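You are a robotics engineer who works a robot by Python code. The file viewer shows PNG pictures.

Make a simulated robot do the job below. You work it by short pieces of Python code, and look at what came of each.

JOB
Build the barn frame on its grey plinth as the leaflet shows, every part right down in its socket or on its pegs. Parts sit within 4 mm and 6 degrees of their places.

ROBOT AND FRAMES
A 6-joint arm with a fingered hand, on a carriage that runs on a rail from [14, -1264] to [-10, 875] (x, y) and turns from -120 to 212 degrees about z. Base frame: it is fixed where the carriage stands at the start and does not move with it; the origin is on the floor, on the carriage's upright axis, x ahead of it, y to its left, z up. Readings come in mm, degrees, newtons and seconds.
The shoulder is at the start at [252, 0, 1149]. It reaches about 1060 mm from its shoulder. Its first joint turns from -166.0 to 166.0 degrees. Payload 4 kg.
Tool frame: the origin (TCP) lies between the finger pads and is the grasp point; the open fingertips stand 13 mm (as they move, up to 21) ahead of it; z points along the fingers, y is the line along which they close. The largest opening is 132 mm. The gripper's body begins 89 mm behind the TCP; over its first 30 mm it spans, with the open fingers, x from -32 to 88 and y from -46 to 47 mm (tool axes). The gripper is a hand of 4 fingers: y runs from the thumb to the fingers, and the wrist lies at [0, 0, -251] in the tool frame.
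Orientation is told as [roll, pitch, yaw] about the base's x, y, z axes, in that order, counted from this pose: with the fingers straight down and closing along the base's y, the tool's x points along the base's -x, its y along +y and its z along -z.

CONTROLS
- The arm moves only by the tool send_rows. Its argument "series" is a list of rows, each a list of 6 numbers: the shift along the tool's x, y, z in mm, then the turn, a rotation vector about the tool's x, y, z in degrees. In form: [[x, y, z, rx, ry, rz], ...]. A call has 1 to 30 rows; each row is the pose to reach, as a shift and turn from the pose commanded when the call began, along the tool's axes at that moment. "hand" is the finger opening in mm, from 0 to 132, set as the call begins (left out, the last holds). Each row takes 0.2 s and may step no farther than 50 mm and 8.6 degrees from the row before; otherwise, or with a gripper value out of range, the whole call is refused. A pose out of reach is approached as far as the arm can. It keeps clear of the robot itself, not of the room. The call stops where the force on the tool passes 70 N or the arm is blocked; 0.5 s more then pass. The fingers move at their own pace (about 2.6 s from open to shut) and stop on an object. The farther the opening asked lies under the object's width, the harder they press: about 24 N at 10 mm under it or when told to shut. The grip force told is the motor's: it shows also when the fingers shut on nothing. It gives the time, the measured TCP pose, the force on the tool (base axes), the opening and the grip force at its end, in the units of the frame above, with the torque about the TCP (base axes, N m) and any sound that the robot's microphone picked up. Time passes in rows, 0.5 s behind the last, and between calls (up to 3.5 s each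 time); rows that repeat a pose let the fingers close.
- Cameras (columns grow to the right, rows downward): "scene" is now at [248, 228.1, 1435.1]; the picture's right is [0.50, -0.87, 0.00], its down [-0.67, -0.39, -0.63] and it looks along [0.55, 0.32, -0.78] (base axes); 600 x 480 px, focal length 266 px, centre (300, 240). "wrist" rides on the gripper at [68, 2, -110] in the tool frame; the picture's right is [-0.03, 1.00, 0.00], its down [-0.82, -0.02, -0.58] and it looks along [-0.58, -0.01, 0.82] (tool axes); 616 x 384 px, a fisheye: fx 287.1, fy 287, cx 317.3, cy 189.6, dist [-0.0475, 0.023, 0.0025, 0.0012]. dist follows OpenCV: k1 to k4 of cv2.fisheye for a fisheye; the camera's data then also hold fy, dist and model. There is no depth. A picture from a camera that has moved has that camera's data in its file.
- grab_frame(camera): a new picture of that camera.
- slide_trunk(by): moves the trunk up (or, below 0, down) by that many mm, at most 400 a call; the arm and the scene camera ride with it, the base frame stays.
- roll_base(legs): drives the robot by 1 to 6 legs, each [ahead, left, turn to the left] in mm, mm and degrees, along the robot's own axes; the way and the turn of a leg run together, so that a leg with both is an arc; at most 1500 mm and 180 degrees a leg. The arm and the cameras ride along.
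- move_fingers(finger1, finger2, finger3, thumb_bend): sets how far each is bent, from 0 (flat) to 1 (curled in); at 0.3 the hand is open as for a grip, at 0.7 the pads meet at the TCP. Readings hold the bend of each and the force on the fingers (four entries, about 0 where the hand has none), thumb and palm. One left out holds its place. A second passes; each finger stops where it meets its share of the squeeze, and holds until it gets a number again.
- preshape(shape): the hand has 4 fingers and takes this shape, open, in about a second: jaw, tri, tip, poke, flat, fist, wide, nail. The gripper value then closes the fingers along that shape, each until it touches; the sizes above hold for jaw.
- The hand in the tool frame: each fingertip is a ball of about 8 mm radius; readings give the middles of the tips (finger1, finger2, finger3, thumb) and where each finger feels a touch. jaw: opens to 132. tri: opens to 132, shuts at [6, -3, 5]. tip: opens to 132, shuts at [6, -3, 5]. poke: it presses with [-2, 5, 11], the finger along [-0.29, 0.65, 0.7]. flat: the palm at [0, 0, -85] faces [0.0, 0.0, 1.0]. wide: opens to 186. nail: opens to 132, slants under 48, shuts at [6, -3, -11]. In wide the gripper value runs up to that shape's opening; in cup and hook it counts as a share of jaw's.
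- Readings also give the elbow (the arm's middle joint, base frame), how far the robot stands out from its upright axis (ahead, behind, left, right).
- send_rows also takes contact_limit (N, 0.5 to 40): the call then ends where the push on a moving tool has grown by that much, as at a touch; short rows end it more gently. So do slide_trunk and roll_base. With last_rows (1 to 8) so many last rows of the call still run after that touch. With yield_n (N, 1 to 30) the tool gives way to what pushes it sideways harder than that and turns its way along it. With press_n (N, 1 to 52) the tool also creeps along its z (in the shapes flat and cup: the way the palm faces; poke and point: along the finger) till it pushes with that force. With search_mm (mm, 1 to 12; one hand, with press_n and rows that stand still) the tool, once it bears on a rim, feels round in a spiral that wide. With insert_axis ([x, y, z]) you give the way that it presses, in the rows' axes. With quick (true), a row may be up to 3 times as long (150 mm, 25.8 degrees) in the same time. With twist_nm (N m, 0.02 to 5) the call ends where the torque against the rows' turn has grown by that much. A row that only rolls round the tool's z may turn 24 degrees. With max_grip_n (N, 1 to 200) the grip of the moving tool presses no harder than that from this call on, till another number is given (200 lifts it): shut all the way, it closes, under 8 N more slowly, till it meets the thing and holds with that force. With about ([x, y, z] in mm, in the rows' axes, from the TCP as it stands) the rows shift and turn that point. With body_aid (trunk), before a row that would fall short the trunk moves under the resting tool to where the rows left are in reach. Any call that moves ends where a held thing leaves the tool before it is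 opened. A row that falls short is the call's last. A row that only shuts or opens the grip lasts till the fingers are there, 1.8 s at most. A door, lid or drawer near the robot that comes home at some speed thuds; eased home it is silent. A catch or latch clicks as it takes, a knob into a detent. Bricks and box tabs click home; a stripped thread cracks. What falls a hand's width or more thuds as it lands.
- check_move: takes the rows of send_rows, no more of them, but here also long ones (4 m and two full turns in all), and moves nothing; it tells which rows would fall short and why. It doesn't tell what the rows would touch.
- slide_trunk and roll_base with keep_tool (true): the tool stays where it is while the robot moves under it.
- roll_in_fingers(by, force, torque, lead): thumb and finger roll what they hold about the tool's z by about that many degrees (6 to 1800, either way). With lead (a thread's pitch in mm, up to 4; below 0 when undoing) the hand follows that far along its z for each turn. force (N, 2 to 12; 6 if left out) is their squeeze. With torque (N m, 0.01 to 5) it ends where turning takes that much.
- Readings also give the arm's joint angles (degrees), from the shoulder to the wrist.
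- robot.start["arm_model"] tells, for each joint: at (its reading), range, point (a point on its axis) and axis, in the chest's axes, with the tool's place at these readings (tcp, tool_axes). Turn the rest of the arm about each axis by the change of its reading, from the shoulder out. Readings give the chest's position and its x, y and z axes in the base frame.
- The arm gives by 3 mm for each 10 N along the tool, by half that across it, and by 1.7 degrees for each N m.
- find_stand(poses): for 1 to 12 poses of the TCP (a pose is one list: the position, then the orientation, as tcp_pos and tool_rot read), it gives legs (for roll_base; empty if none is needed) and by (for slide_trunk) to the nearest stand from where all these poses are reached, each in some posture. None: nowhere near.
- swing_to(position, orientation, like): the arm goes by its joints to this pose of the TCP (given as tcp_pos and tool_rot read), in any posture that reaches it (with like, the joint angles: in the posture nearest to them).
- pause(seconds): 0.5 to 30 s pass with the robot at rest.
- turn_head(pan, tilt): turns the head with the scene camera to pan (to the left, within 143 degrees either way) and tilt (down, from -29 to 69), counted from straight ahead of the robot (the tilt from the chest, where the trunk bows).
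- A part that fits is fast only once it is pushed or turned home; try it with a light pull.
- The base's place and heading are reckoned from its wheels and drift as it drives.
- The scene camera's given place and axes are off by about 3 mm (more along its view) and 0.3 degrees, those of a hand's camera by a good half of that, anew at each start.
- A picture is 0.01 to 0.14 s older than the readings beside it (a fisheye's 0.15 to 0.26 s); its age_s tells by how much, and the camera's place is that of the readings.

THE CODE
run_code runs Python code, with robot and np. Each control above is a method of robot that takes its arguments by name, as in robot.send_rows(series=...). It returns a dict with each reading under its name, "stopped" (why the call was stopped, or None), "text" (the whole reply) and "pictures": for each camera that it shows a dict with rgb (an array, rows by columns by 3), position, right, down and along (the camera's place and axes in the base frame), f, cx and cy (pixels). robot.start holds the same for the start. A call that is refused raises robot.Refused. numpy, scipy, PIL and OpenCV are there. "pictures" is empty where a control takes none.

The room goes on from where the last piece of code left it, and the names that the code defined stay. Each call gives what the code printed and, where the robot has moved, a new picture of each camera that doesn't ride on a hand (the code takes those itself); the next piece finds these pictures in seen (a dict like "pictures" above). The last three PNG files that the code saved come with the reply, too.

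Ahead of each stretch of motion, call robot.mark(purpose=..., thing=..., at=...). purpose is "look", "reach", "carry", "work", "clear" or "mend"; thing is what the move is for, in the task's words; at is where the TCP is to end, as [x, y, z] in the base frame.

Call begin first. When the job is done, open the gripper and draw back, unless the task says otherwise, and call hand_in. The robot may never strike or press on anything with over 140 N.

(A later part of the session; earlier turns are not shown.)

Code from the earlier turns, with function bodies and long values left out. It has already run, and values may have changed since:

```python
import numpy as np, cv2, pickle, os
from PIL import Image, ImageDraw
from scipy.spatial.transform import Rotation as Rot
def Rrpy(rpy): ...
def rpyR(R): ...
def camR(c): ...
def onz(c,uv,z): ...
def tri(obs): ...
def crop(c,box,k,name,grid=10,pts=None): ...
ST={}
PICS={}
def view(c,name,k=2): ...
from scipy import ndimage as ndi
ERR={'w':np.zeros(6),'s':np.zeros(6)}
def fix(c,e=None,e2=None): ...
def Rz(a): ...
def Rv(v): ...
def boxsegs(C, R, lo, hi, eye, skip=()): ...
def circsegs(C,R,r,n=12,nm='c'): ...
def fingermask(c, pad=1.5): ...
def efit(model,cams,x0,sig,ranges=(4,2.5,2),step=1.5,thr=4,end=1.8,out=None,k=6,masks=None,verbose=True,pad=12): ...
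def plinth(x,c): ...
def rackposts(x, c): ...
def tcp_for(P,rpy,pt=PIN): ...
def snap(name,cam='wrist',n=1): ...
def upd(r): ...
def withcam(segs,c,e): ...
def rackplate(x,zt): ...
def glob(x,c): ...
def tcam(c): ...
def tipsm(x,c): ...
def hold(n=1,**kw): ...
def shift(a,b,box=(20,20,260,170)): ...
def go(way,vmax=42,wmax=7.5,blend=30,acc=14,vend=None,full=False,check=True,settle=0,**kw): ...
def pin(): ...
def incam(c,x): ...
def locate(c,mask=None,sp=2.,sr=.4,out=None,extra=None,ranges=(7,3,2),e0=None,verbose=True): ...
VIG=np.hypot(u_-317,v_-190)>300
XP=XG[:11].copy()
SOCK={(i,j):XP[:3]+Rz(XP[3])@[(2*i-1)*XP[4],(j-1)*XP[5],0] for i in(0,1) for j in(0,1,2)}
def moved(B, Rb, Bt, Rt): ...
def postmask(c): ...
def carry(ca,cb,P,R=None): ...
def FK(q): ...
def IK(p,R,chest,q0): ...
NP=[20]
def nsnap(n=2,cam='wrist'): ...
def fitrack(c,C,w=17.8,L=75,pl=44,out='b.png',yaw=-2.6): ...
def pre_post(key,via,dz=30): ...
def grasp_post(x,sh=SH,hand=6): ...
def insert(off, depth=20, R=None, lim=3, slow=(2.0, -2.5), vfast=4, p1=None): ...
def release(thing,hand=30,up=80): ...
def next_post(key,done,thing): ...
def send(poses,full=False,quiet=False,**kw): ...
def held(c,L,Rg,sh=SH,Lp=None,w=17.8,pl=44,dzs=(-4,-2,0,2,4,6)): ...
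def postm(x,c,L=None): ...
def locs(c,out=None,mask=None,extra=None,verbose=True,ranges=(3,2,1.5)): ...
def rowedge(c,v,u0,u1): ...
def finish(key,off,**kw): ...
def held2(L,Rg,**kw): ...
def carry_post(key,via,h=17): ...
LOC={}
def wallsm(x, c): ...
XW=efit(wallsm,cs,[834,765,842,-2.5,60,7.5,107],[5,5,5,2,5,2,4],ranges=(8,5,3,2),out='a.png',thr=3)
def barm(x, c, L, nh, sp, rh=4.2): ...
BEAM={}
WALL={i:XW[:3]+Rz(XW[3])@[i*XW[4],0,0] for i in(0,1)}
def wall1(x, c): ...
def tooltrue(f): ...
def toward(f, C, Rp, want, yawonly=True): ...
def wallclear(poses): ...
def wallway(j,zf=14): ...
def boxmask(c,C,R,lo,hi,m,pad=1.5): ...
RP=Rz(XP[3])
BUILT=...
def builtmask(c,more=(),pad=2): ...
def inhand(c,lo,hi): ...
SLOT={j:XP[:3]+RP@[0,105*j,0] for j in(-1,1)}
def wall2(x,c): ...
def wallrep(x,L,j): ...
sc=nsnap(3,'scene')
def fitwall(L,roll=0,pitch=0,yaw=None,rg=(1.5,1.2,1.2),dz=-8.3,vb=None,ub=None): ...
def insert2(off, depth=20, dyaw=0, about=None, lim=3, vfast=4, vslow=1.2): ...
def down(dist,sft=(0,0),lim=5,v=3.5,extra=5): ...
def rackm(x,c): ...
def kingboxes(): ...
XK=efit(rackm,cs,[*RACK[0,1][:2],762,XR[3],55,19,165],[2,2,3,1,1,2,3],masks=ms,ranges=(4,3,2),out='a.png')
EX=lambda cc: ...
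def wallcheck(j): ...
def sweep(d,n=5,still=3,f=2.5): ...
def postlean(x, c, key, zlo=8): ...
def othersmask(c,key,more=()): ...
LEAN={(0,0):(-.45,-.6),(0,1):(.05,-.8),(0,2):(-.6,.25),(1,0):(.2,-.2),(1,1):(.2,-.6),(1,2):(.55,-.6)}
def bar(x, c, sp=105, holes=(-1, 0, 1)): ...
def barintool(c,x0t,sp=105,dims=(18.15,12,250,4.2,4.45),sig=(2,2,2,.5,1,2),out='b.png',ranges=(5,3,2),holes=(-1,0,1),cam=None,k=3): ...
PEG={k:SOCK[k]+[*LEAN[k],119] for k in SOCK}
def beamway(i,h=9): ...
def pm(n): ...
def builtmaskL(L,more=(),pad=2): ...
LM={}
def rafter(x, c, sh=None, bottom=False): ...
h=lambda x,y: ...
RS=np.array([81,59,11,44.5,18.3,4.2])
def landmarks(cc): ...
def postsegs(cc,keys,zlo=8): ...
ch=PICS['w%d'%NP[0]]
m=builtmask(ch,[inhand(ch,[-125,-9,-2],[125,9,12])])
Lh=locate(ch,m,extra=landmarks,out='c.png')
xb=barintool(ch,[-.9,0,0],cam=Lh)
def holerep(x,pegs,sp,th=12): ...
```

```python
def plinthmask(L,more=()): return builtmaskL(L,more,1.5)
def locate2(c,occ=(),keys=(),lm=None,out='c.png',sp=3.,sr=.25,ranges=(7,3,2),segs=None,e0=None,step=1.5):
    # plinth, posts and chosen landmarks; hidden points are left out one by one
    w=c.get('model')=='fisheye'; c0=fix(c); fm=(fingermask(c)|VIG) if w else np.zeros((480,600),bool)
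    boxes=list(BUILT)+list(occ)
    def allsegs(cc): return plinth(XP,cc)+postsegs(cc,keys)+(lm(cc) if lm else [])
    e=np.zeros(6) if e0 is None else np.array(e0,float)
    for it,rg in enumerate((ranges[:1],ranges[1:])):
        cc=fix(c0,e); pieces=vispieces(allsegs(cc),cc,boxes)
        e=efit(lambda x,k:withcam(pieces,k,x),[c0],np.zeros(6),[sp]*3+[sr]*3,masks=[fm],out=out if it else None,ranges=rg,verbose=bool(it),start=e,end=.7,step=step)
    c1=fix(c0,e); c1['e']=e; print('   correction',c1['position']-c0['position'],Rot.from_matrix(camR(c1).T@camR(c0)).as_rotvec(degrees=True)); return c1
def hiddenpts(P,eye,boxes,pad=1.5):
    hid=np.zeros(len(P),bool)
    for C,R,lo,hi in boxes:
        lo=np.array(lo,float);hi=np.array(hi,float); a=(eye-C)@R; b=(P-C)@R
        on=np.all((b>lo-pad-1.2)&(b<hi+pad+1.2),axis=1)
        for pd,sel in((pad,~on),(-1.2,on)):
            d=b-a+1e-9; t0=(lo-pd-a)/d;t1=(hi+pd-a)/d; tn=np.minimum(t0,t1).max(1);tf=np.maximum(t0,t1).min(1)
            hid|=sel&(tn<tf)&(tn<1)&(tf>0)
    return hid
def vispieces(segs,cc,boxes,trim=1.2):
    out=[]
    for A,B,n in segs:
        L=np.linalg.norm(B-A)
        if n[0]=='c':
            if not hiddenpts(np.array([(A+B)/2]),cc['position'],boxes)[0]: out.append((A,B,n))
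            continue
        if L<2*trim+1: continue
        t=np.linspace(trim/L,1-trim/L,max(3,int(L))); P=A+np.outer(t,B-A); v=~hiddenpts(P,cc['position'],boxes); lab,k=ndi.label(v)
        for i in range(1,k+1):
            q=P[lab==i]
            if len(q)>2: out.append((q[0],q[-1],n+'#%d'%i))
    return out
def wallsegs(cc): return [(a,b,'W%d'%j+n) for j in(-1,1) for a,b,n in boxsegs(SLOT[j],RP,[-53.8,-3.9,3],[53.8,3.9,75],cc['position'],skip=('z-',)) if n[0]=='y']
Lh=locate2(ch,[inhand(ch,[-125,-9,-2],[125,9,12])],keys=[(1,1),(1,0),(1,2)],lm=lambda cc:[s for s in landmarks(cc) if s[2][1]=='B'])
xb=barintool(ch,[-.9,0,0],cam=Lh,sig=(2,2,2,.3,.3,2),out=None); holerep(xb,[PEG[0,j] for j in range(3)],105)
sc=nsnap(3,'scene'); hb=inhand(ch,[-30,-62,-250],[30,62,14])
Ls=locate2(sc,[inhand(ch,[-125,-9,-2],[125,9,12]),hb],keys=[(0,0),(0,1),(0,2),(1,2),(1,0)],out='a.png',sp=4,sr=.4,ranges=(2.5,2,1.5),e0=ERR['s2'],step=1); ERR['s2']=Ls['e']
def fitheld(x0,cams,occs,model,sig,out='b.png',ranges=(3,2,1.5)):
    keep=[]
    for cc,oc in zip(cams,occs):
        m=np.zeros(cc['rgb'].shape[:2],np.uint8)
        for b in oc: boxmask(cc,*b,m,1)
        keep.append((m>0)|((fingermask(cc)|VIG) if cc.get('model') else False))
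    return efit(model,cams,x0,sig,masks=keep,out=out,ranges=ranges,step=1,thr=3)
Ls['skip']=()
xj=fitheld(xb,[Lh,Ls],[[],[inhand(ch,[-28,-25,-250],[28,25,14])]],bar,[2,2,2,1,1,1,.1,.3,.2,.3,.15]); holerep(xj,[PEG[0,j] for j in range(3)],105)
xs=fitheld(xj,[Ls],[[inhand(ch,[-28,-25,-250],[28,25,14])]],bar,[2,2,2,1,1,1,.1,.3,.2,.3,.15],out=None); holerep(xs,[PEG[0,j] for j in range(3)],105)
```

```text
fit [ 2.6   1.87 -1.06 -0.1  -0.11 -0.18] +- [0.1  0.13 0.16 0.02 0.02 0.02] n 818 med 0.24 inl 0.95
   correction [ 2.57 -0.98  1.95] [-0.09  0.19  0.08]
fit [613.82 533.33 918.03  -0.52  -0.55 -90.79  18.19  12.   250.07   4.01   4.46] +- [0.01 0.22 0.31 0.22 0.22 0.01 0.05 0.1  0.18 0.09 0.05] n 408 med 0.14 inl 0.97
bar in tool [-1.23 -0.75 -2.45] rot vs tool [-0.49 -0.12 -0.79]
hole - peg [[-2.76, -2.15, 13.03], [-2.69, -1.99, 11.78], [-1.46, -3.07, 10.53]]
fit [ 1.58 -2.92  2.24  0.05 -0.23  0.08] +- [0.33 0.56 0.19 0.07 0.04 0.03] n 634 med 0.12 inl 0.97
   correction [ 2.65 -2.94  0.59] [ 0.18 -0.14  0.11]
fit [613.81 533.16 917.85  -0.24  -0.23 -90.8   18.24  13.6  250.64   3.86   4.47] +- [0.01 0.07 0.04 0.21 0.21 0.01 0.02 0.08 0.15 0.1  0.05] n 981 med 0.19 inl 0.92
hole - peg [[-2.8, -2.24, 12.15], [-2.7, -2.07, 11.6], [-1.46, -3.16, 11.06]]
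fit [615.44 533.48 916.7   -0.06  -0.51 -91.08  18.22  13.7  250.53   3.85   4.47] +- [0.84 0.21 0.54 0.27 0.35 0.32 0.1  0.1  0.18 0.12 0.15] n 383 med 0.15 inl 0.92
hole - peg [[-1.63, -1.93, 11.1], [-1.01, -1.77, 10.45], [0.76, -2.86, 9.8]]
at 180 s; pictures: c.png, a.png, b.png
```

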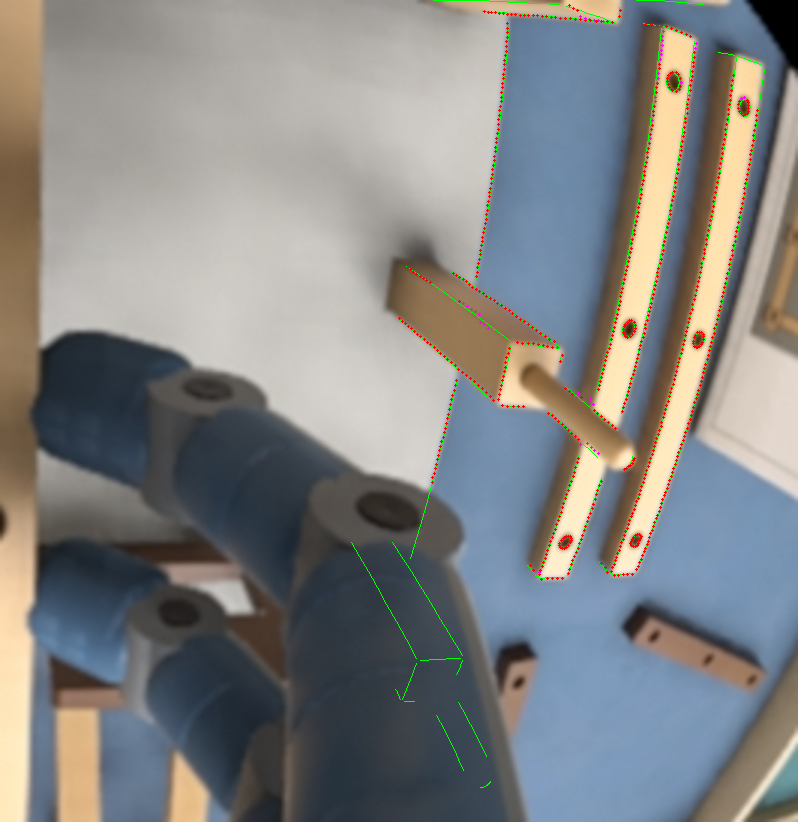

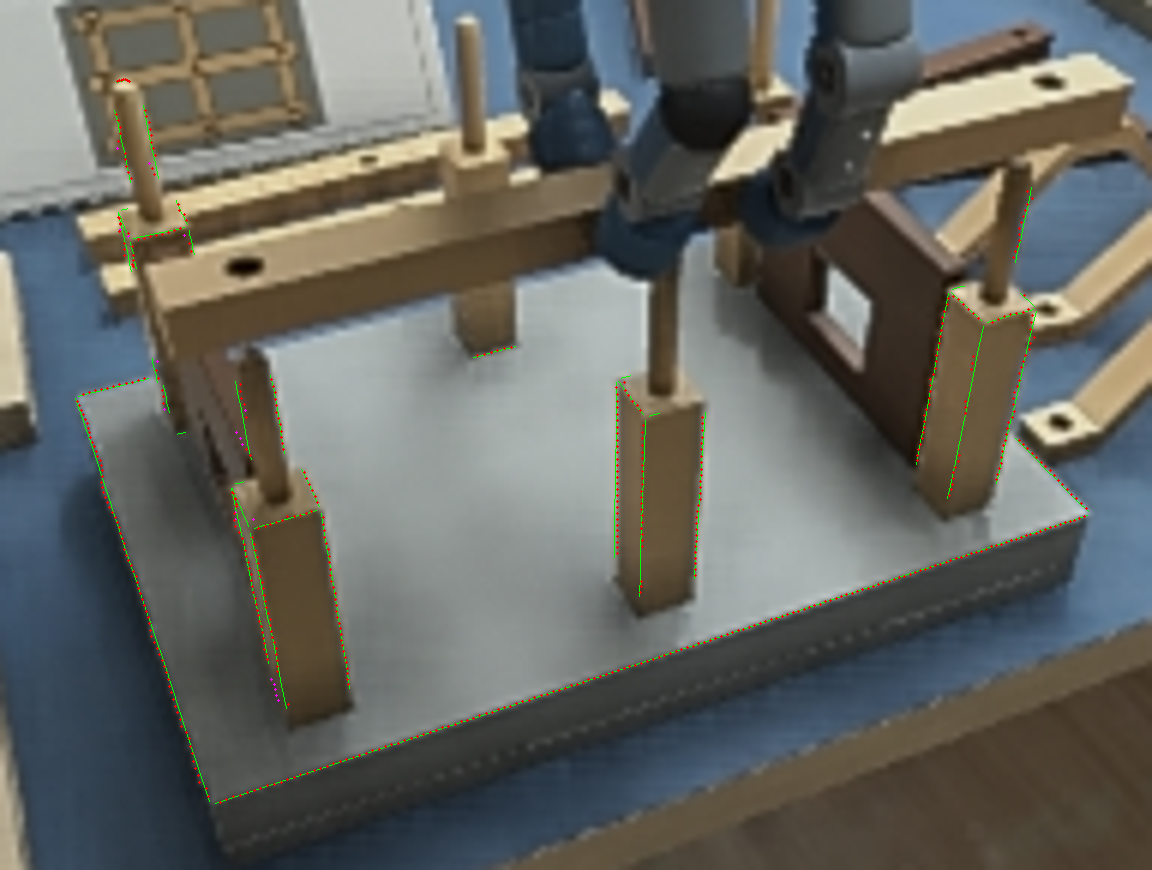

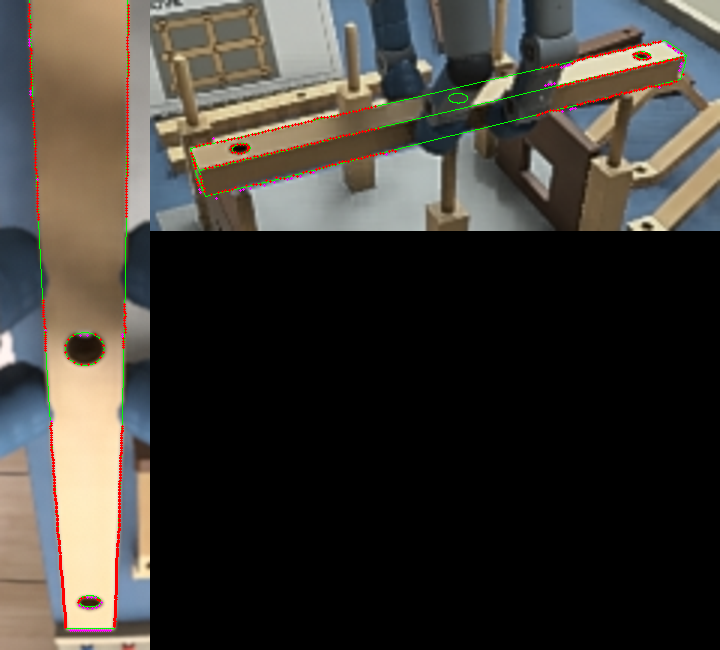

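```python
def align(x,pegs,sp,th,apex=0):
    # mean offset and yaw that bring the holes over the pegs
    C=x[:3];R=Rv(x[3:6]); H=[C+R@[s*sp,0,-th+(apex if s==0 else 0)] for s in(-1,0,1)]
    P=np.array(pegs); Hm=np.array([min(H,key=lambda h:np.linalg.norm((h-p)[:2])) for p in P]); a=Hm[:,:2]-Hm[:,:2].mean(0); b=P[:,:2]-P[:,:2].mean(0)
    yaw=np.degrees(np.arctan2((a[:,0]*b[:,1]-a[:,1]*b[:,0]).sum(),(a*b).sum())); off=Hm.mean(0)-P.mean(0); off[2]=(Hm-P)[:,2].min()
    print('offset',off,'yaw',round(yaw,2),'each',(Hm-P).round(1).tolist()); return off,yaw,Hm.mean(0)
def lower(off,yaw,Cm,depth,lim=4,slow=(1.5,-4),vfast=5,tilt=None):
    h=off[2]; p0=ST['p'].copy(); Ra=ST['R'].copy(); z0=ST['pm'][2]; rv=np.array([0,0,yaw])+(0 if tilt is None else np.array(tilt)); zs=[];z=h
    while z>-depth-4:
        v=1.4 if slow[1]<z<=slow[0]+1.5 else (2.2 if (z<-depth+6 or z>0) else vfast)
        z-=v; zs.append(z)
    rows=[]
    for z in zs[:30]:
        u=np.clip((h-z)/max(1e-3,h-slow[0]-2),0,1) if h>slow[0]+2.5 else 1; dR=Rv(rv*u)
        rows.append((Cm+dR@(p0-Cm)+[-off[0]*u,-off[1]*u,z-h],dR@Ra))
    r=send(rows,contact_limit=lim,full=True); d=z0-ST['pm'][2]-h; print('depth reached %.1f of %.1f'%(d,depth)); return d
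off,yaw,Cm=align(xj,[PEG[0,j] for j in range(3)],105,14); off[0]+=.15; off[2]=9.3
d=lower(off,yaw,Cm,44)
c=nsnap(1); view(c,'a.png'); sc=nsnap(1,'scene'); crop(sc,(210,130,400,290),6,'b.png',grid=0)
```

```text
offset [-2.32 -2.5   9.06] yaw 0.37 each [[-2.8, -2.3, 10.2], [-2.7, -2.1, 9.6], [-1.5, -3.2, 9.1]]
t 184.2 stop: stopped in row 19: the force on the tool changed by as much as was asked; the commanded pose now lies on the row's line, as far along as the tool got | p [615.1, 537.0, 860.5] rot [-0.1, 0.0, -90.2] | F [0.2, -0.3, 0.8] T [0.02, 0.01, 0.0] | gap 13.2 grip 17.4
   ff [16.0, 15.4, 14.8, 0.0, 16.4, 0.0] tips [[17.4, 14.6, 4.6], [-18.2, 14.3, 4.9], [-17.5, -14.5, 4.8], [17.8, -13.6, 5.1]] bend [0.67, 0.67, 0.67, 0.66]
    touch: [[17.2, 9.1, 4.8], [-18.3, 9.3, 5.7], [-17.3, -8.5, 4.4], [17.6, -9.6, 5.3]] / joints allow a turn about the tool's z of: [170.0, -170.0] / stopped in row 19: the force on the tool changed by as much as was asked; the commanded pose now lies on the row's line, as far along as the tool got
depth reached 44.1 of 44.0
at 184 s; pictures: scene, a.png, b.png
```

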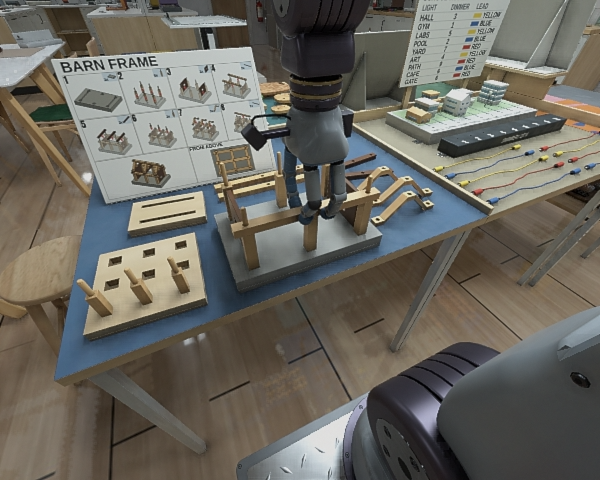

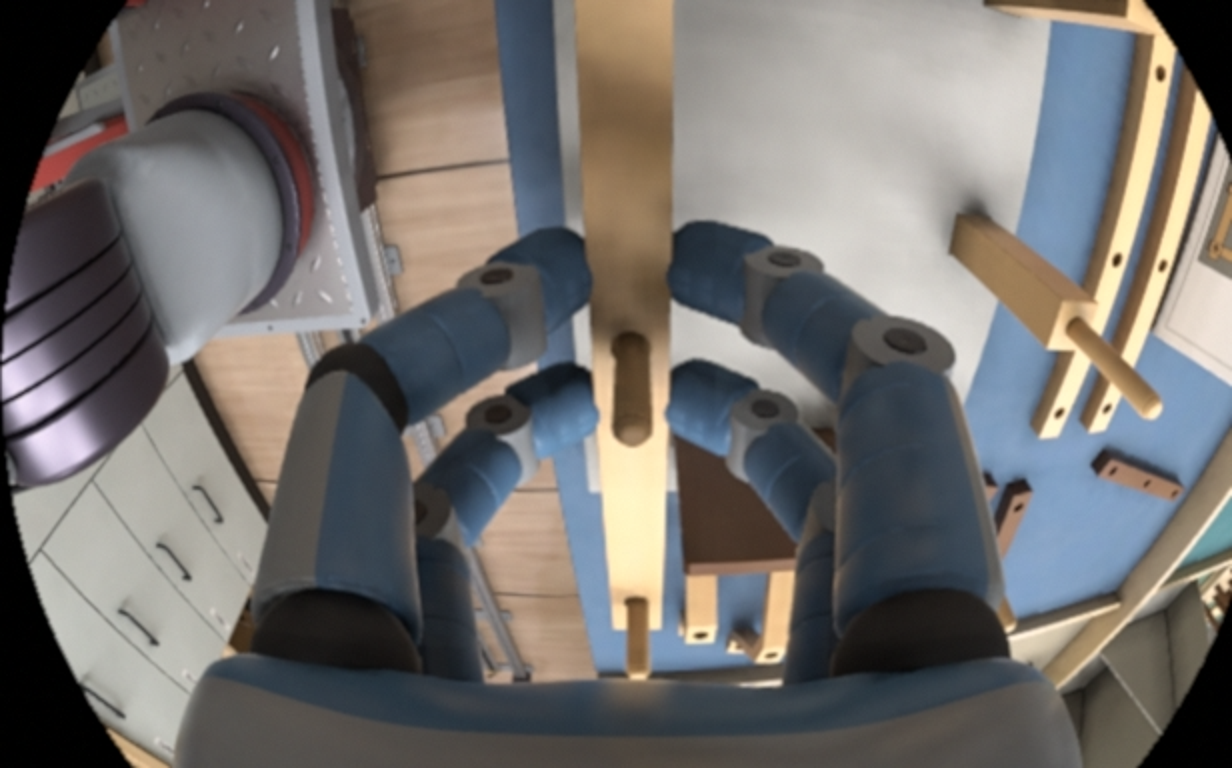

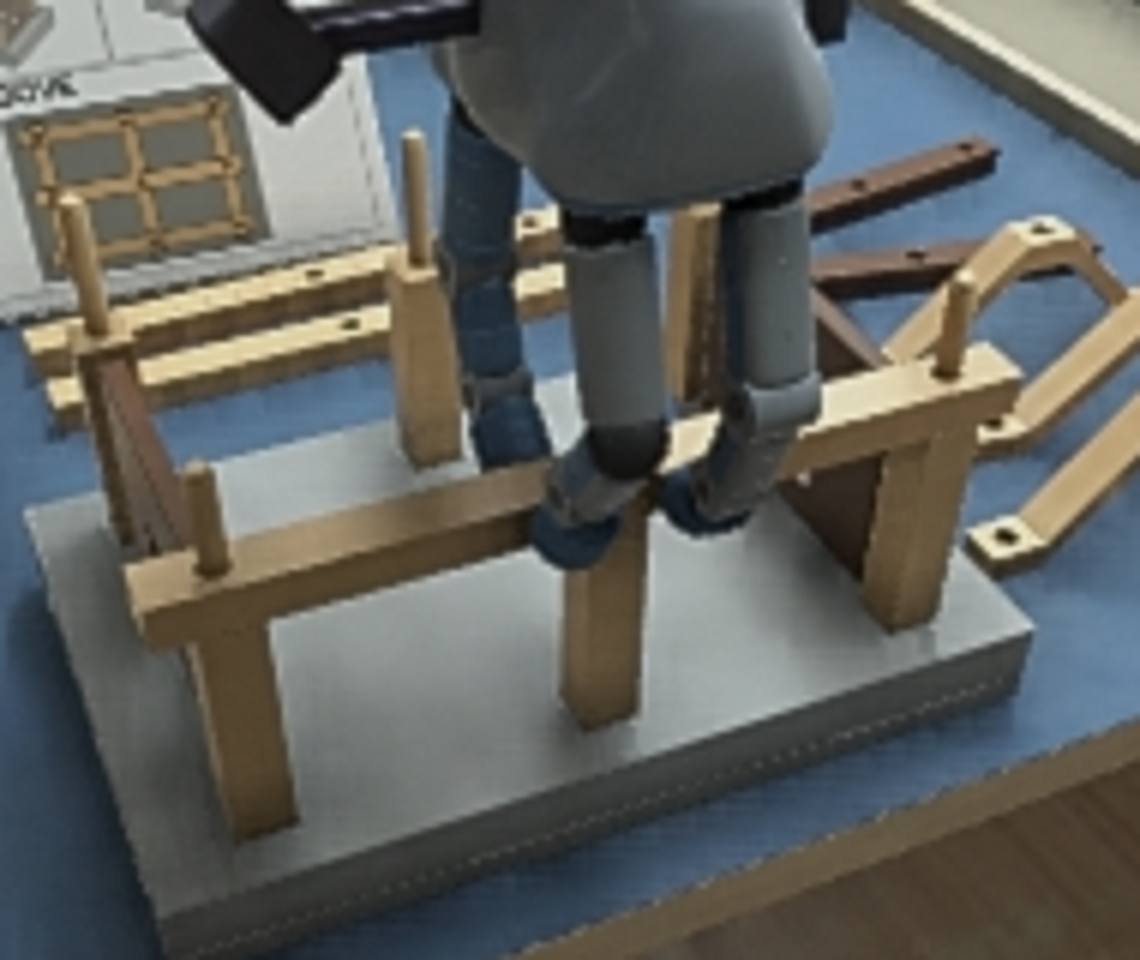

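```python
def rowC(i,z): return np.r_[XP[:2]+(RP@[(2*i-1)*70,0,0])[:2],z]
BUILT.append((rowC(0,850.25),RP,[-9,-125,0],[9,125,14]))
release('first long beam',hand=26)
b=LM['B1']; OB=(0,0,b[5]); G=b[:3]-[2,0,0]
robot.mark(purpose='reach',thing='second long beam',at=G.tolist())
r=go([(ST['p']+[0,0,35],None),(ST['p']+[0,0,70],None),([G[0]-10,G[1],930],OB),(G+[0,0,60],OB),(G+[0,0,24],OB)],vmax=40,acc=12,vend=8,blend=25,settle=2,full=True)
c=nsnap(); view(c,'a.png')
f=fix(c); x=efit(bar,[f],[*G,0,0,b[5],18.15,14,250,4.1,4.47],[3,3,2,.1,.1,2,.08,.1,.3,.3,.2],ranges=(6,3,2),out='b.png',k=3)
p,R=toward(f,x[:3],Rv(x[3:6]),[0,0,-.3]); print(p-ST['p'],rpyR(R))
```

```text
t 189.1 stop: None | p [876.0, 524.0, 778.7] rot [0.1, 0.0, -89.7] | F [-0.2, 0.0, 0.1] T [0.01, -0.01, 0.01] | gap 25.5 grip 0.0
   ff [0.0, 0.0, 0.0, 0.0, 0.1, 0.0] tips [[17.9, 21.4, 5.7], [-18.2, 21.9, 4.4], [-17.2, -20.7, 4.7], [18.6, -21.0, 4.9]] bend [0.62, 0.62, 0.62, 0.62]
    mean force: [-0.04, -0.29, 0.09] / joints allow a turn about the tool's z of: [170.0, -170.0]
    arrival error [ 0.3  -0.17 -1.57] [ 0.   -0.1  -0.23]
fit [876.06 524.8  756.2   -0.05  -0.04 -89.82  18.14  14.   250.19   4.03   4.41] +- [0.01 0.17 0.27 0.09 0.09 0.01 0.04 0.1  0.25 0.08 0.05] n 452 med 0.10 inl 1.00
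[  0.44  -0.29 -21.46] [ -0.07   0.   -89.78]
at 189 s; pictures: scene, a.png, b.png
```

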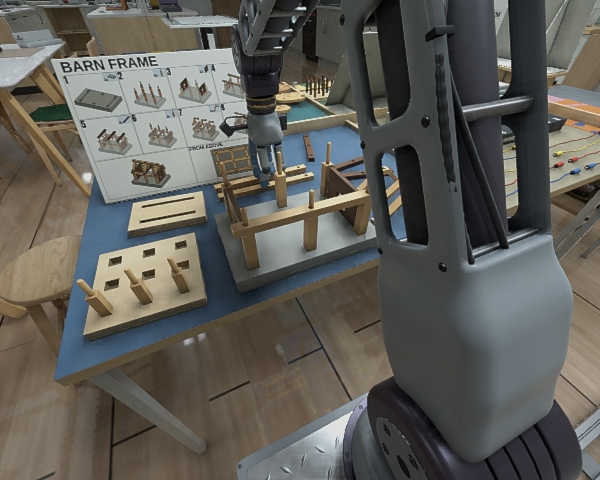

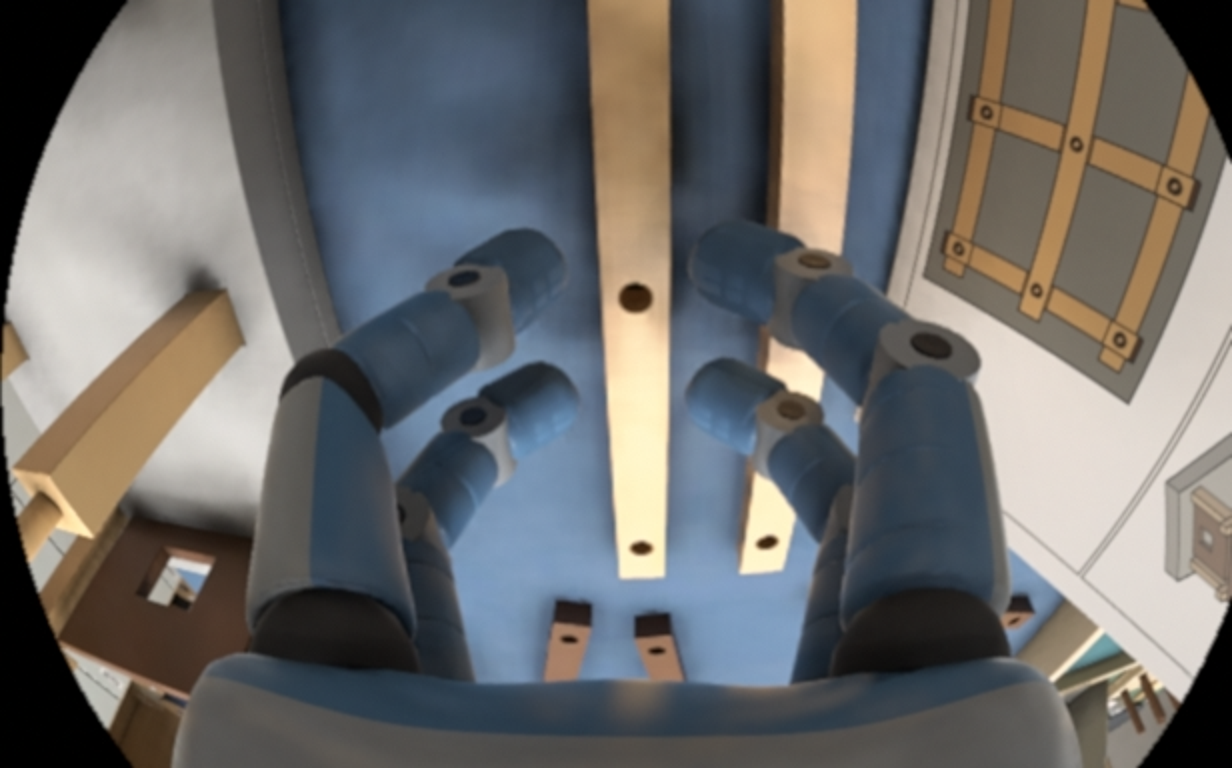

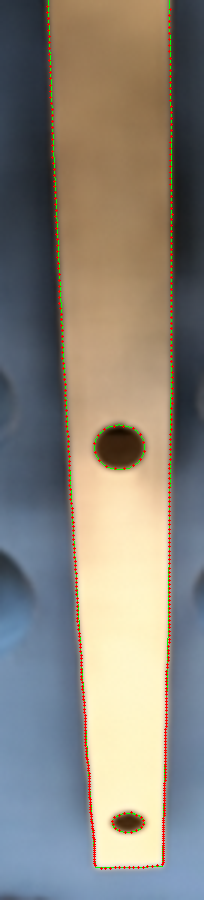

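```python
def grip_at(p,R,hand=6,lim=3):
    d=p[2]-ST['p'][2]
    r=go([(p-[0,0,d*.5],R),(p,R)],vmax=7,acc=5,vend=2.5,blend=4,contact_limit=lim)
    if r['stopped'] and ST['pm'][2]-p[2]>3: raise RuntimeError('touched early')
    r=hold(1,hand=hand,full=True)
    if r['grip_force']<6: raise RuntimeError('no grip')
grip_at(p,R); del LM['B1']
def beamway(i,h=9):
    p=ST['p']; zt=PEG[i,1][2]+h+14-2-1; OB=(0,0,-90+XP[3]+.6); T=np.r_[PEG[i,1][:2]+[-1.5,.8],zt]
    return [(p+[0,0,40],None),(np.r_[p[:2]-[15,0],zt+12],None),(T+[0,0,10],OB),(T,OB)]
way=beamway(1)
robot.mark(purpose='carry',thing='second long beam',at=(way[-1][0]-[0,0,53]).tolist())
r=go(way,vmax=36,acc=8,vend=6,blend=22,settle=2,full=True)
ch=nsnap(); sc=nsnap(3,'scene')
def beamsegs(cc,rows):
    return [(a,b,'P%d'%i+n) for i in rows for a,b,n in boxsegs(rowC(i,864.25),RP,[-9.1,-125,-14],[9.1,125,0],cc['position'])]
Lh=locate2(ch,[inhand(ch,[-125,-9,-2],[125,9,12])],keys=[(0,1),(0,0),(0,2)],lm=lambda cc:[s for s in landmarks(cc) if s[2][1]=='B'])
xb=barintool(ch,[0,-.5,-2],cam=Lh,sig=(2,2,2,.3,.3,2),out=None,dims=(18.15,14,250,4.1,4.47)); align(xb,[PEG[1,j] for j in range(3)],105,14)
Ls=locate2(sc,[inhand(ch,[-125,-9,-2],[125,9,12]),inhand(ch,[-30,-62,-250],[30,62,14])],keys=list(SOCK),out='a.png',sp=4,sr=.4,ranges=(2.5,2,1.5),e0=ERR['s2'],step=1); Ls['skip']=()
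xj=fitheld(xb,[Lh,Ls],[[],[inhand(ch,[-28,-25,-250],[28,25,14])]],bar,[2,2,2,1,1,1,.1,.3,.2,.3,.15]); off,yaw,Cm=align(xj,[PEG[1,j] for j in range(3)],105,14)
```

```text
t 190.6 stop: None | p [876.6, 523.1, 758.9] rot [0.0, 0.0, -89.7] | F [-0.2, -0.6, 0.4] T [-0.01, -0.01, 0.0] | gap 25.5 grip 0.1
    joints allow a turn about the tool's z of: [170.0, -170.0]
t 191.9 stop: None | p [876.7, 523.2, 758.9] rot [0.0, 0.0, -89.7] | F [-0.7, 0.2, -0.1] T [0.03, -0.02, -0.02] | gap 13.5 grip 17.9
   ff [16.0, 16.1, 16.3, 0.1, 15.9, 0.1] tips [[17.8, 14.7, 4.8], [-17.9, 13.6, 4.8], [-19.0, -13.9, 4.5], [17.8, -13.1, 4.8]] bend [0.66, 0.66, 0.67, 0.66]
    mean force: [0.06, -0.01, 0.31] / touch: [[18.3, 8.6, 5.3], [-18.2, 8.7, 4.8], [-17.1, -8.6, 4.9], [18.3, -9.4, 4.4]] / joints allow a turn about the tool's z of: [170.0, -170.0]
t 195.0 stop: None | p [755.2, 534.9, 914.0] rot [0.1, 0.0, -89.7] | F [-0.6, 0.0, 0.4] T [0.0, 0.02, 0.0] | gap 13.5 grip 18.1
   ff [16.5, 16.6, 16.5, 0.0, 16.7, 0.0] tips [[17.8, 14.7, 4.8], [-17.9, 13.6, 4.8], [-19.0, -13.9, 4.5], [17.8, -13.1, 4.8]] bend [0.67, 0.67, 0.67, 0.66]
    mean force: [-0.46, -0.22, -0.73] / touch: [[17.7, 8.5, 5.1], [-17.5, 9.3, 5.6], [-18.1, -8.5, 4.8], [16.9, -9.0, 4.8]] / joints allow a turn about the tool's z of: [170.0, -170.0]
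    arrival error [ 0.13 -0.12 -0.25] [ 0.   -0.1   0.17]
fit [ 1.17  0.03  0.31 -0.02  0.05  0.04] +- [0.12 0.14 0.07 0.04 0.02 0.02] n 566 med 0.17 inl 0.94
   correction [ 1.17 -0.22 -0.23] [-0.02 -0.06 -0.  ]
fit [756.5  535.96 912.98  -0.31  -0.35 -89.6   18.24  14.   250.05   4.     4.46] +- [0.01 0.21 0.31 0.22 0.22 0.01 0.05 0.1  0.18 0.09 0.05] n 395 med 0.14 inl 0.98
bar in tool [ 0.43 -0.52  1.35] rot vs tool [-0.36  0.17 -0.06]
offset [-0.19  1.51  3.97] yaw -0.96 each [[1.5, 1.3, 5.5], [-0.1, 1.6, 4.7], [-2.0, 1.6, 4.0]]
fit [ 2.2  -3.73  1.79 -0.04 -0.29  0.07] +- [0.27 0.34 0.17 0.04 0.03 0.02] n 911 med 0.17 inl 0.93
   correction [ 2.6  -3.59  1.5 ] [ 0.24 -0.06  0.16]
fit [756.5  536.44 913.93   0.47  -0.45 -89.62  18.11  13.56 250.5    3.97   4.42] +- [0.01 0.07 0.04 0.23 0.23 0.01 0.02 0.09 0.16 0.08 0.05] n 907 med 0.16 inl 0.97
offset [-0.04  2.09  5.66] yaw -0.95 each [[1.6, 1.8, 5.7], [0.1, 2.2, 5.7], [-1.8, 2.2, 5.7]]
at 195 s; pictures: scene, c.png, a.png, b.png
```

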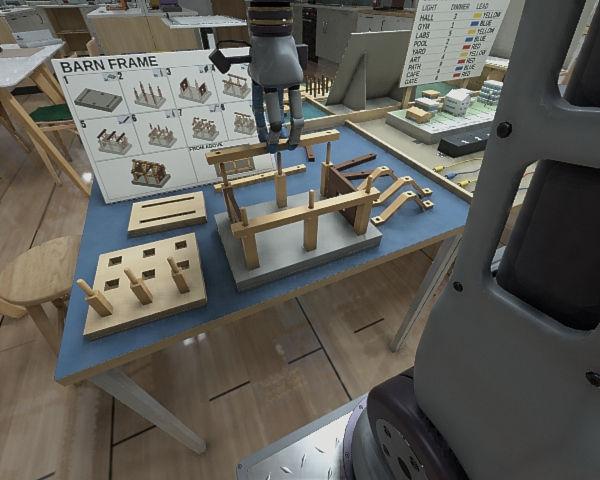

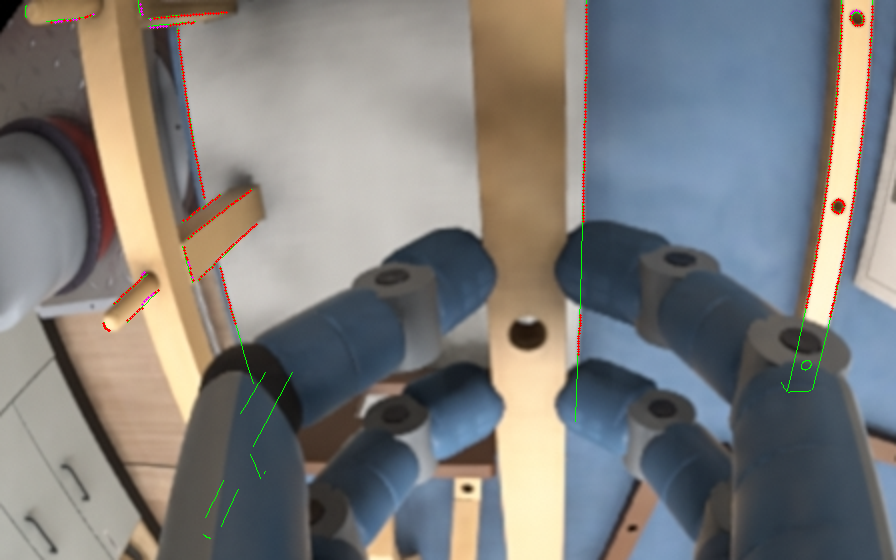

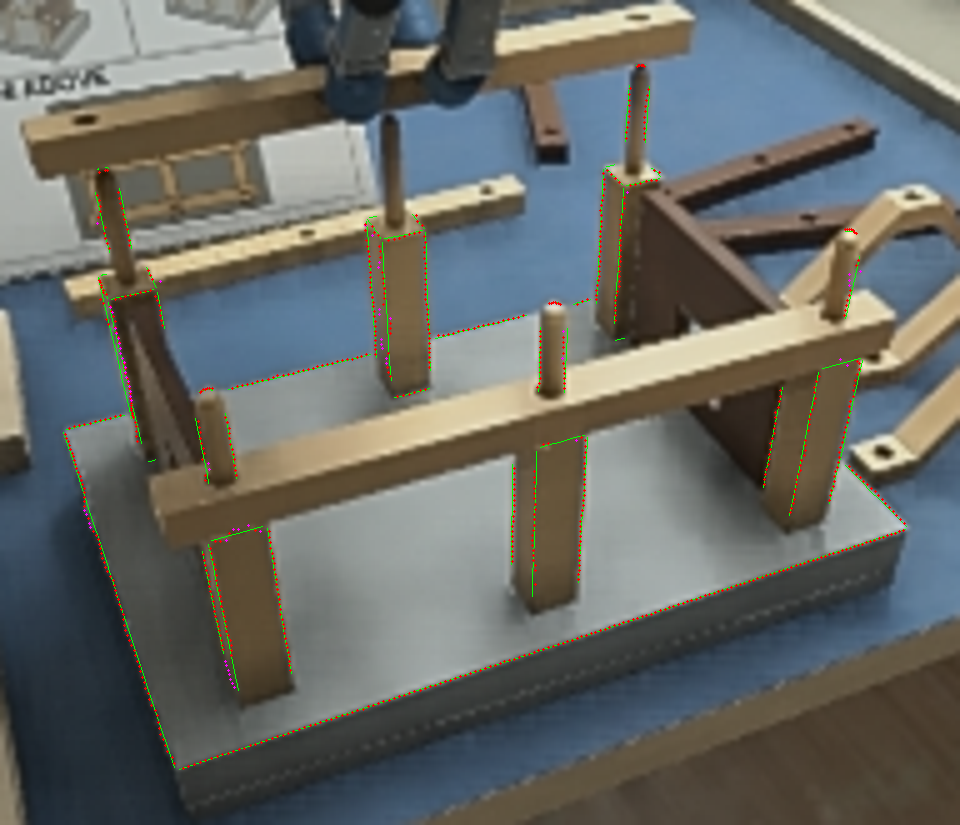

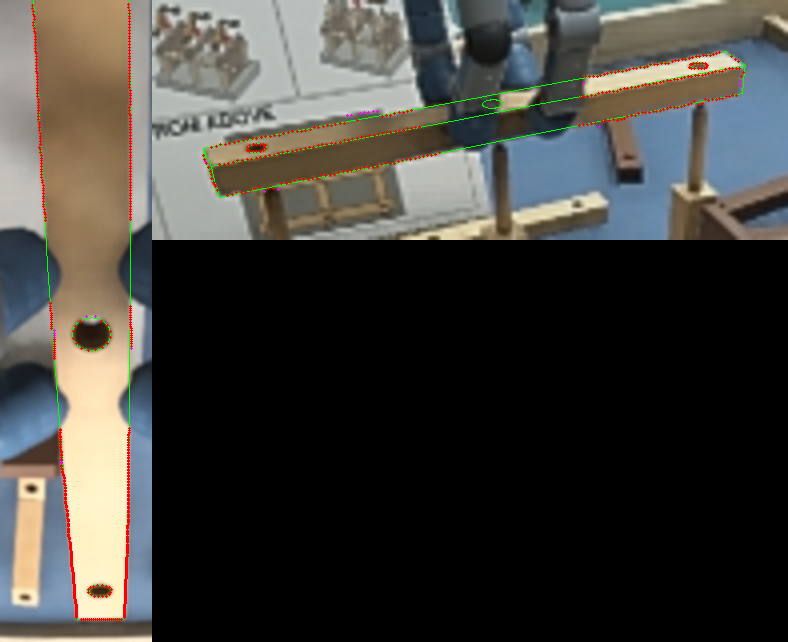

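```python
off[1]=1.95
d=lower(off,yaw,Cm,44)
sc=nsnap(1,'scene'); crop(sc,(195,110,400,290),6,'b.png',grid=0)
```

```text
t 199.0 stop: stopped in row 17: the force on the tool changed by as much as was asked; the commanded pose now lies on the row's line, as far along as the tool got | p [752.7, 534.3, 863.9] rot [0.1, -0.1, -90.9] | F [0.1, 0.2, 2.0] T [-0.01, 0.0, 0.0] | gap 13.6 grip 18.2
   ff [17.4, 17.6, 17.5, 0.0, 17.4, 0.1] tips [[17.8, 14.7, 4.8], [-17.9, 13.6, 4.8], [-19.0, -13.9, 4.5], [17.8, -13.1, 4.8]] bend [0.67, 0.67, 0.67, 0.66]
    touch: [[18.3, 9.0, 5.2], [-18.7, 8.5, 5.0], [-18.3, -8.3, 4.9], [18.5, -9.2, 5.3]] / joints allow a turn about the tool's z of: [170.0, -170.0] / stopped in row 17: the force on the tool changed by as much as was asked; the commanded pose now lies on the row's line, as far along as the tool got
depth reached 44.4 of 44.0
at 199 s; pictures: scene, b.png
```

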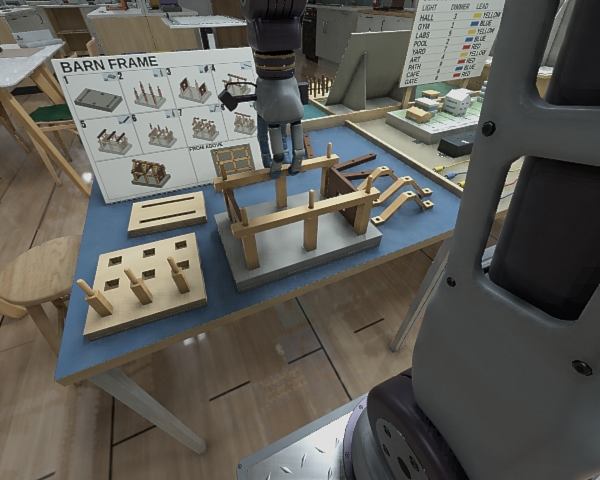

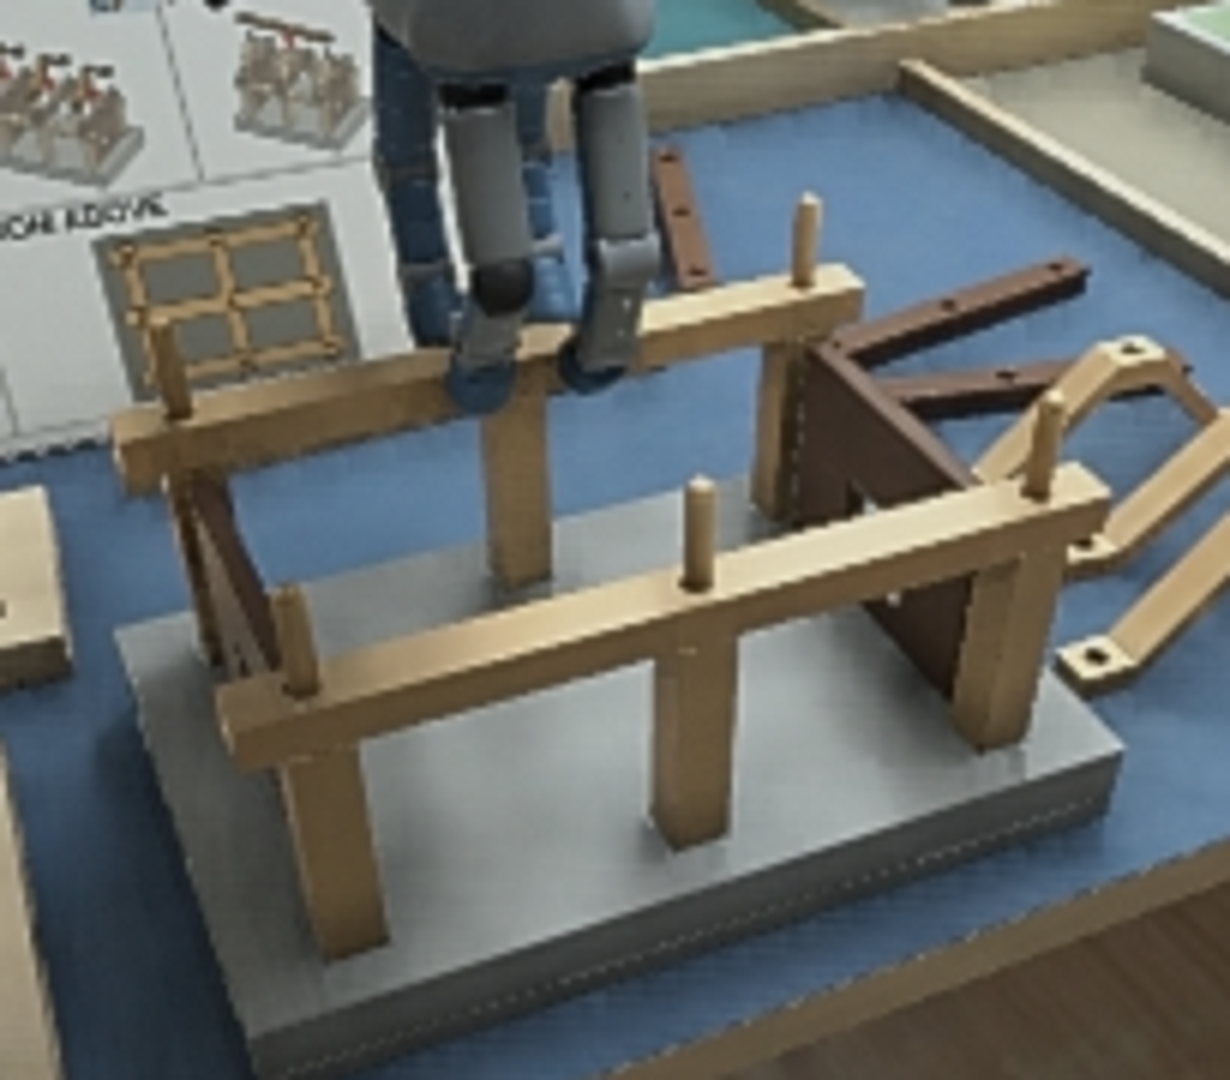

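```python
BUILT.append((rowC(1,850.25),RP,[-9,-125,0],[9,125,14]))
TO=25
def pre_tie(k,done,thing,via=()):
    release(done,hand=26)
    b=LM[k]; OB=(0,0,b[5]); G=np.r_[b[:2],757]+Rrpy(OB)@[TO,0,0]-[1.5,0,0]
    robot.mark(purpose='reach',thing=thing,at=G.tolist())
    p=ST['p']; way=[(p+[0,0,30],None),(np.r_[p[:2],928],None)]+list(via)+[(G+[0,0,75],OB),(G+[0,0,26],OB)]
    r=go(way,vmax=40,acc=12,vend=8,blend=25,settle=2)
    c=nsnap(); view(c,'a.png'); f=fix(c)
    x=efit(lambda x,c:bar(x,c,70),[f],[b[0]-1.5,b[1],757,0,0,b[5],18.1,14,170,4.2,4.4],[3,3,2,.1,.1,2,.1,.1,.5,.3,.4],ranges=(8,5,3,2),out='b.png',k=3)
    p,R=toward(f,x[:3],Rv(x[3:6]),[-TO,0,-.5]); print(p-ST['p'],rpyR(R)); return p,R
p,R=pre_tie('T0','second long beam','first tie',[([815,350,925],(0,0,-99))])
```

```text
t 203.5 stop: None | p [834.4, 299.2, 783.6] rot [-0.3, -0.1, -101.7] | F [-1.5, -0.2, -0.4] T [0.0, -0.01, 0.03] | gap 27.0 grip 0.1
    mean force: [-0.26, 0.02, 0.07] / joints allow a turn about the tool's z of: [180.0, -160.0]
    arrival error [ 3.04 -1.45  0.6 ] [-0.04  0.31  0.14]
fit [ 824.17  278.07  756.59    0.     -0.   -100.9    18.1    14.    170.      4.2     4.53] +- [0.56 2.24 1.87 0.1  0.1  0.08 0.1  0.1  0.5  0.3  0.36] n 64 med 0.24 inl 0.84
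[ -5.38   1.96 -27.58] [   0.03   -0.07 -100.82]
at 204 s; pictures: scene, a.png, b.png
```

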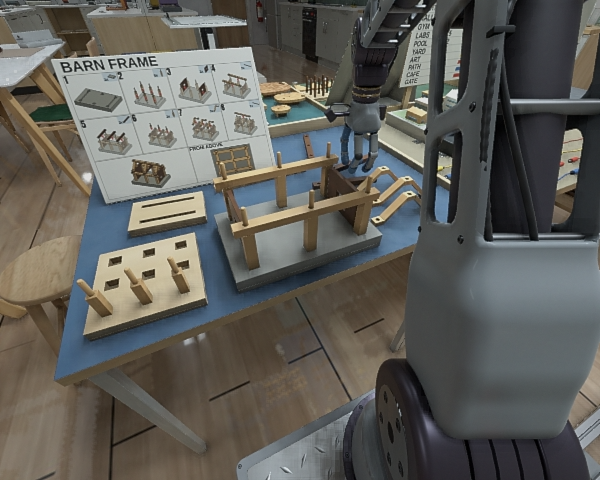

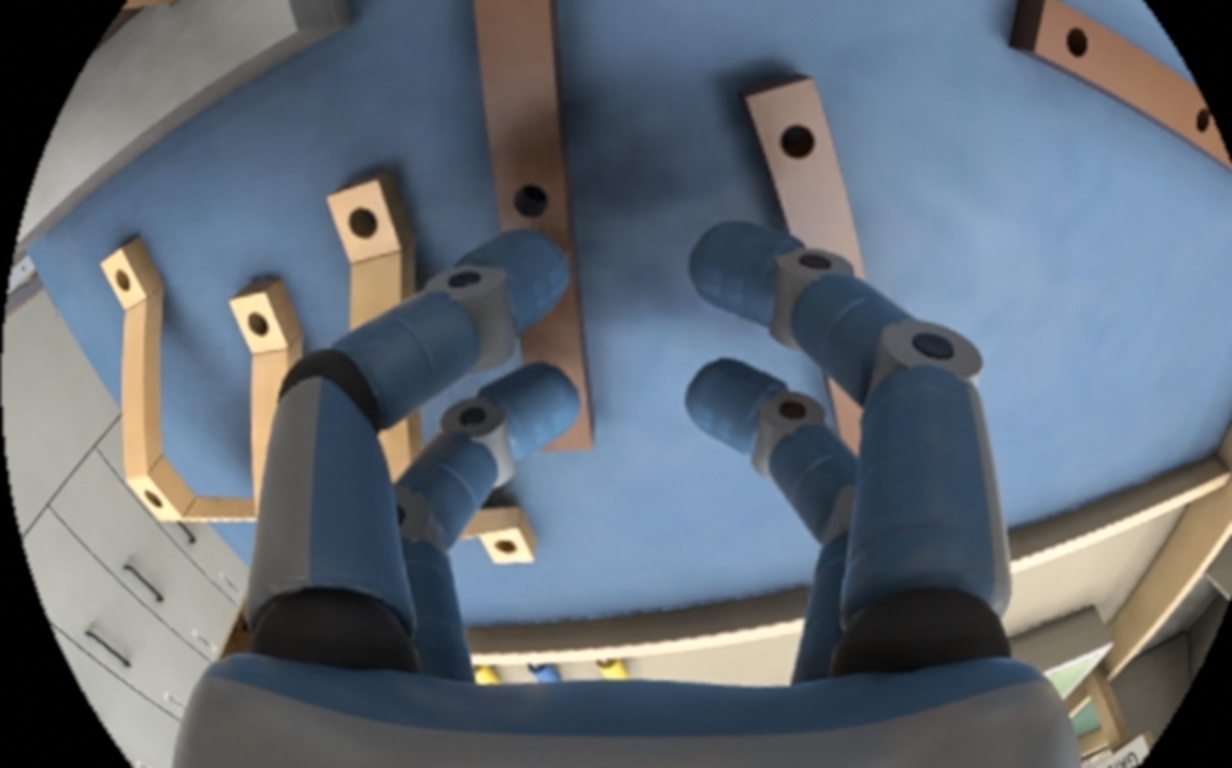

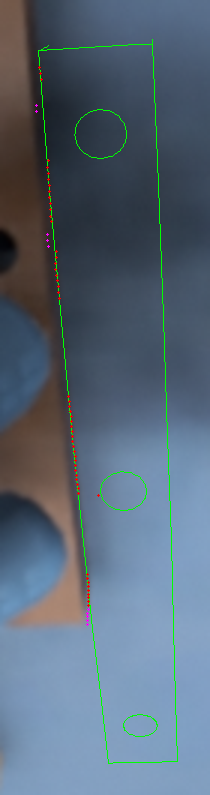

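```python
c=PICS['w%d'%NP[0]]; f=fix(c)
print('T0 hole',onz(f,h(531,200),757),'end',onz(f,[h(546,449),h(593,449)],757))
print('T1 hole',onz(f,h(797,141),757),'map',LM['T1'][:3]+Rz(LM['T1'][5])@[-70,0,0])
print('T2 hole',onz(f,h(1076,41),757),'map',LM['T2'][:3]+Rz(LM['T2'][5])@[-70,0,0])
for k,uv in(('R2',(362,222)),('R1',(258,323)),('R0',(123,280))): print(k,onz(f,h(*uv),755),'map',LM[k][:3]+Rz(LM[k][5])@[-70,0,0])
print('T0 map',LM['T0'])
print([(n,PICS[n]['tp'].round(0).tolist()) for n in list(PICS)[-12:]])
ims=[crop(PICS[n],(300,140,420,230),5,'a.png',grid=0) for n in('s58','s60','s63','s64')]+[crop(seen['scene'],(300,140,420,230),5,'a.png',grid=0)]
im=Image.new('RGB',(1800,900)); [im.paste(q,(600*(i%3),450*(i//3))) for i,q in enumerate(ims)]; im.save('a.png')
```

```text
T0 hole [[814.48 332.   757.  ]] end [[792.   249.94 757.  ]
 [807.47 246.56 757.  ]]
T1 hole [[883.86 333.12 757.  ]] map [885.17 331.97 756.86]
T2 hole [[976.5  357.37 757.  ]] map [976.47 355.62 756.97]
R2 [[764.51 340.36 755.  ]] map [767.14 338.72 754.61]
R1 [[707.94 321.65 755.  ]] map [709.31 321.19 755.78]
R0 [[648.11 359.23 755.  ]] map [650.26 358.84 755.67]
T0 map [ 827.73  276.18  757.99    0.      0.   -101.84   18.33   12.    169.07    3.66    3.67]
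[('w54', [835.0, 526.0, 785.0]), ('w55', [832.0, 526.0, 760.0]), ('w56', [834.0, 528.0, 753.0]), ('w57', [613.0, 534.0, 914.0]), ('s58', [613.0, 534.0, 914.0]), ('w59', [615.0, 537.0, 860.0]), ('s60', [615.0, 537.0, 860.0]), ('w61', [876.0, 524.0, 779.0]), ('w62', [755.0, 535.0, 914.0]), ('s63', [755.0, 535.0, 914.0]), ('s64', [753.0, 534.0, 864.0]), ('w65', [834.0, 299.0, 784.0])]
at 204 s; pictures: a.png
```

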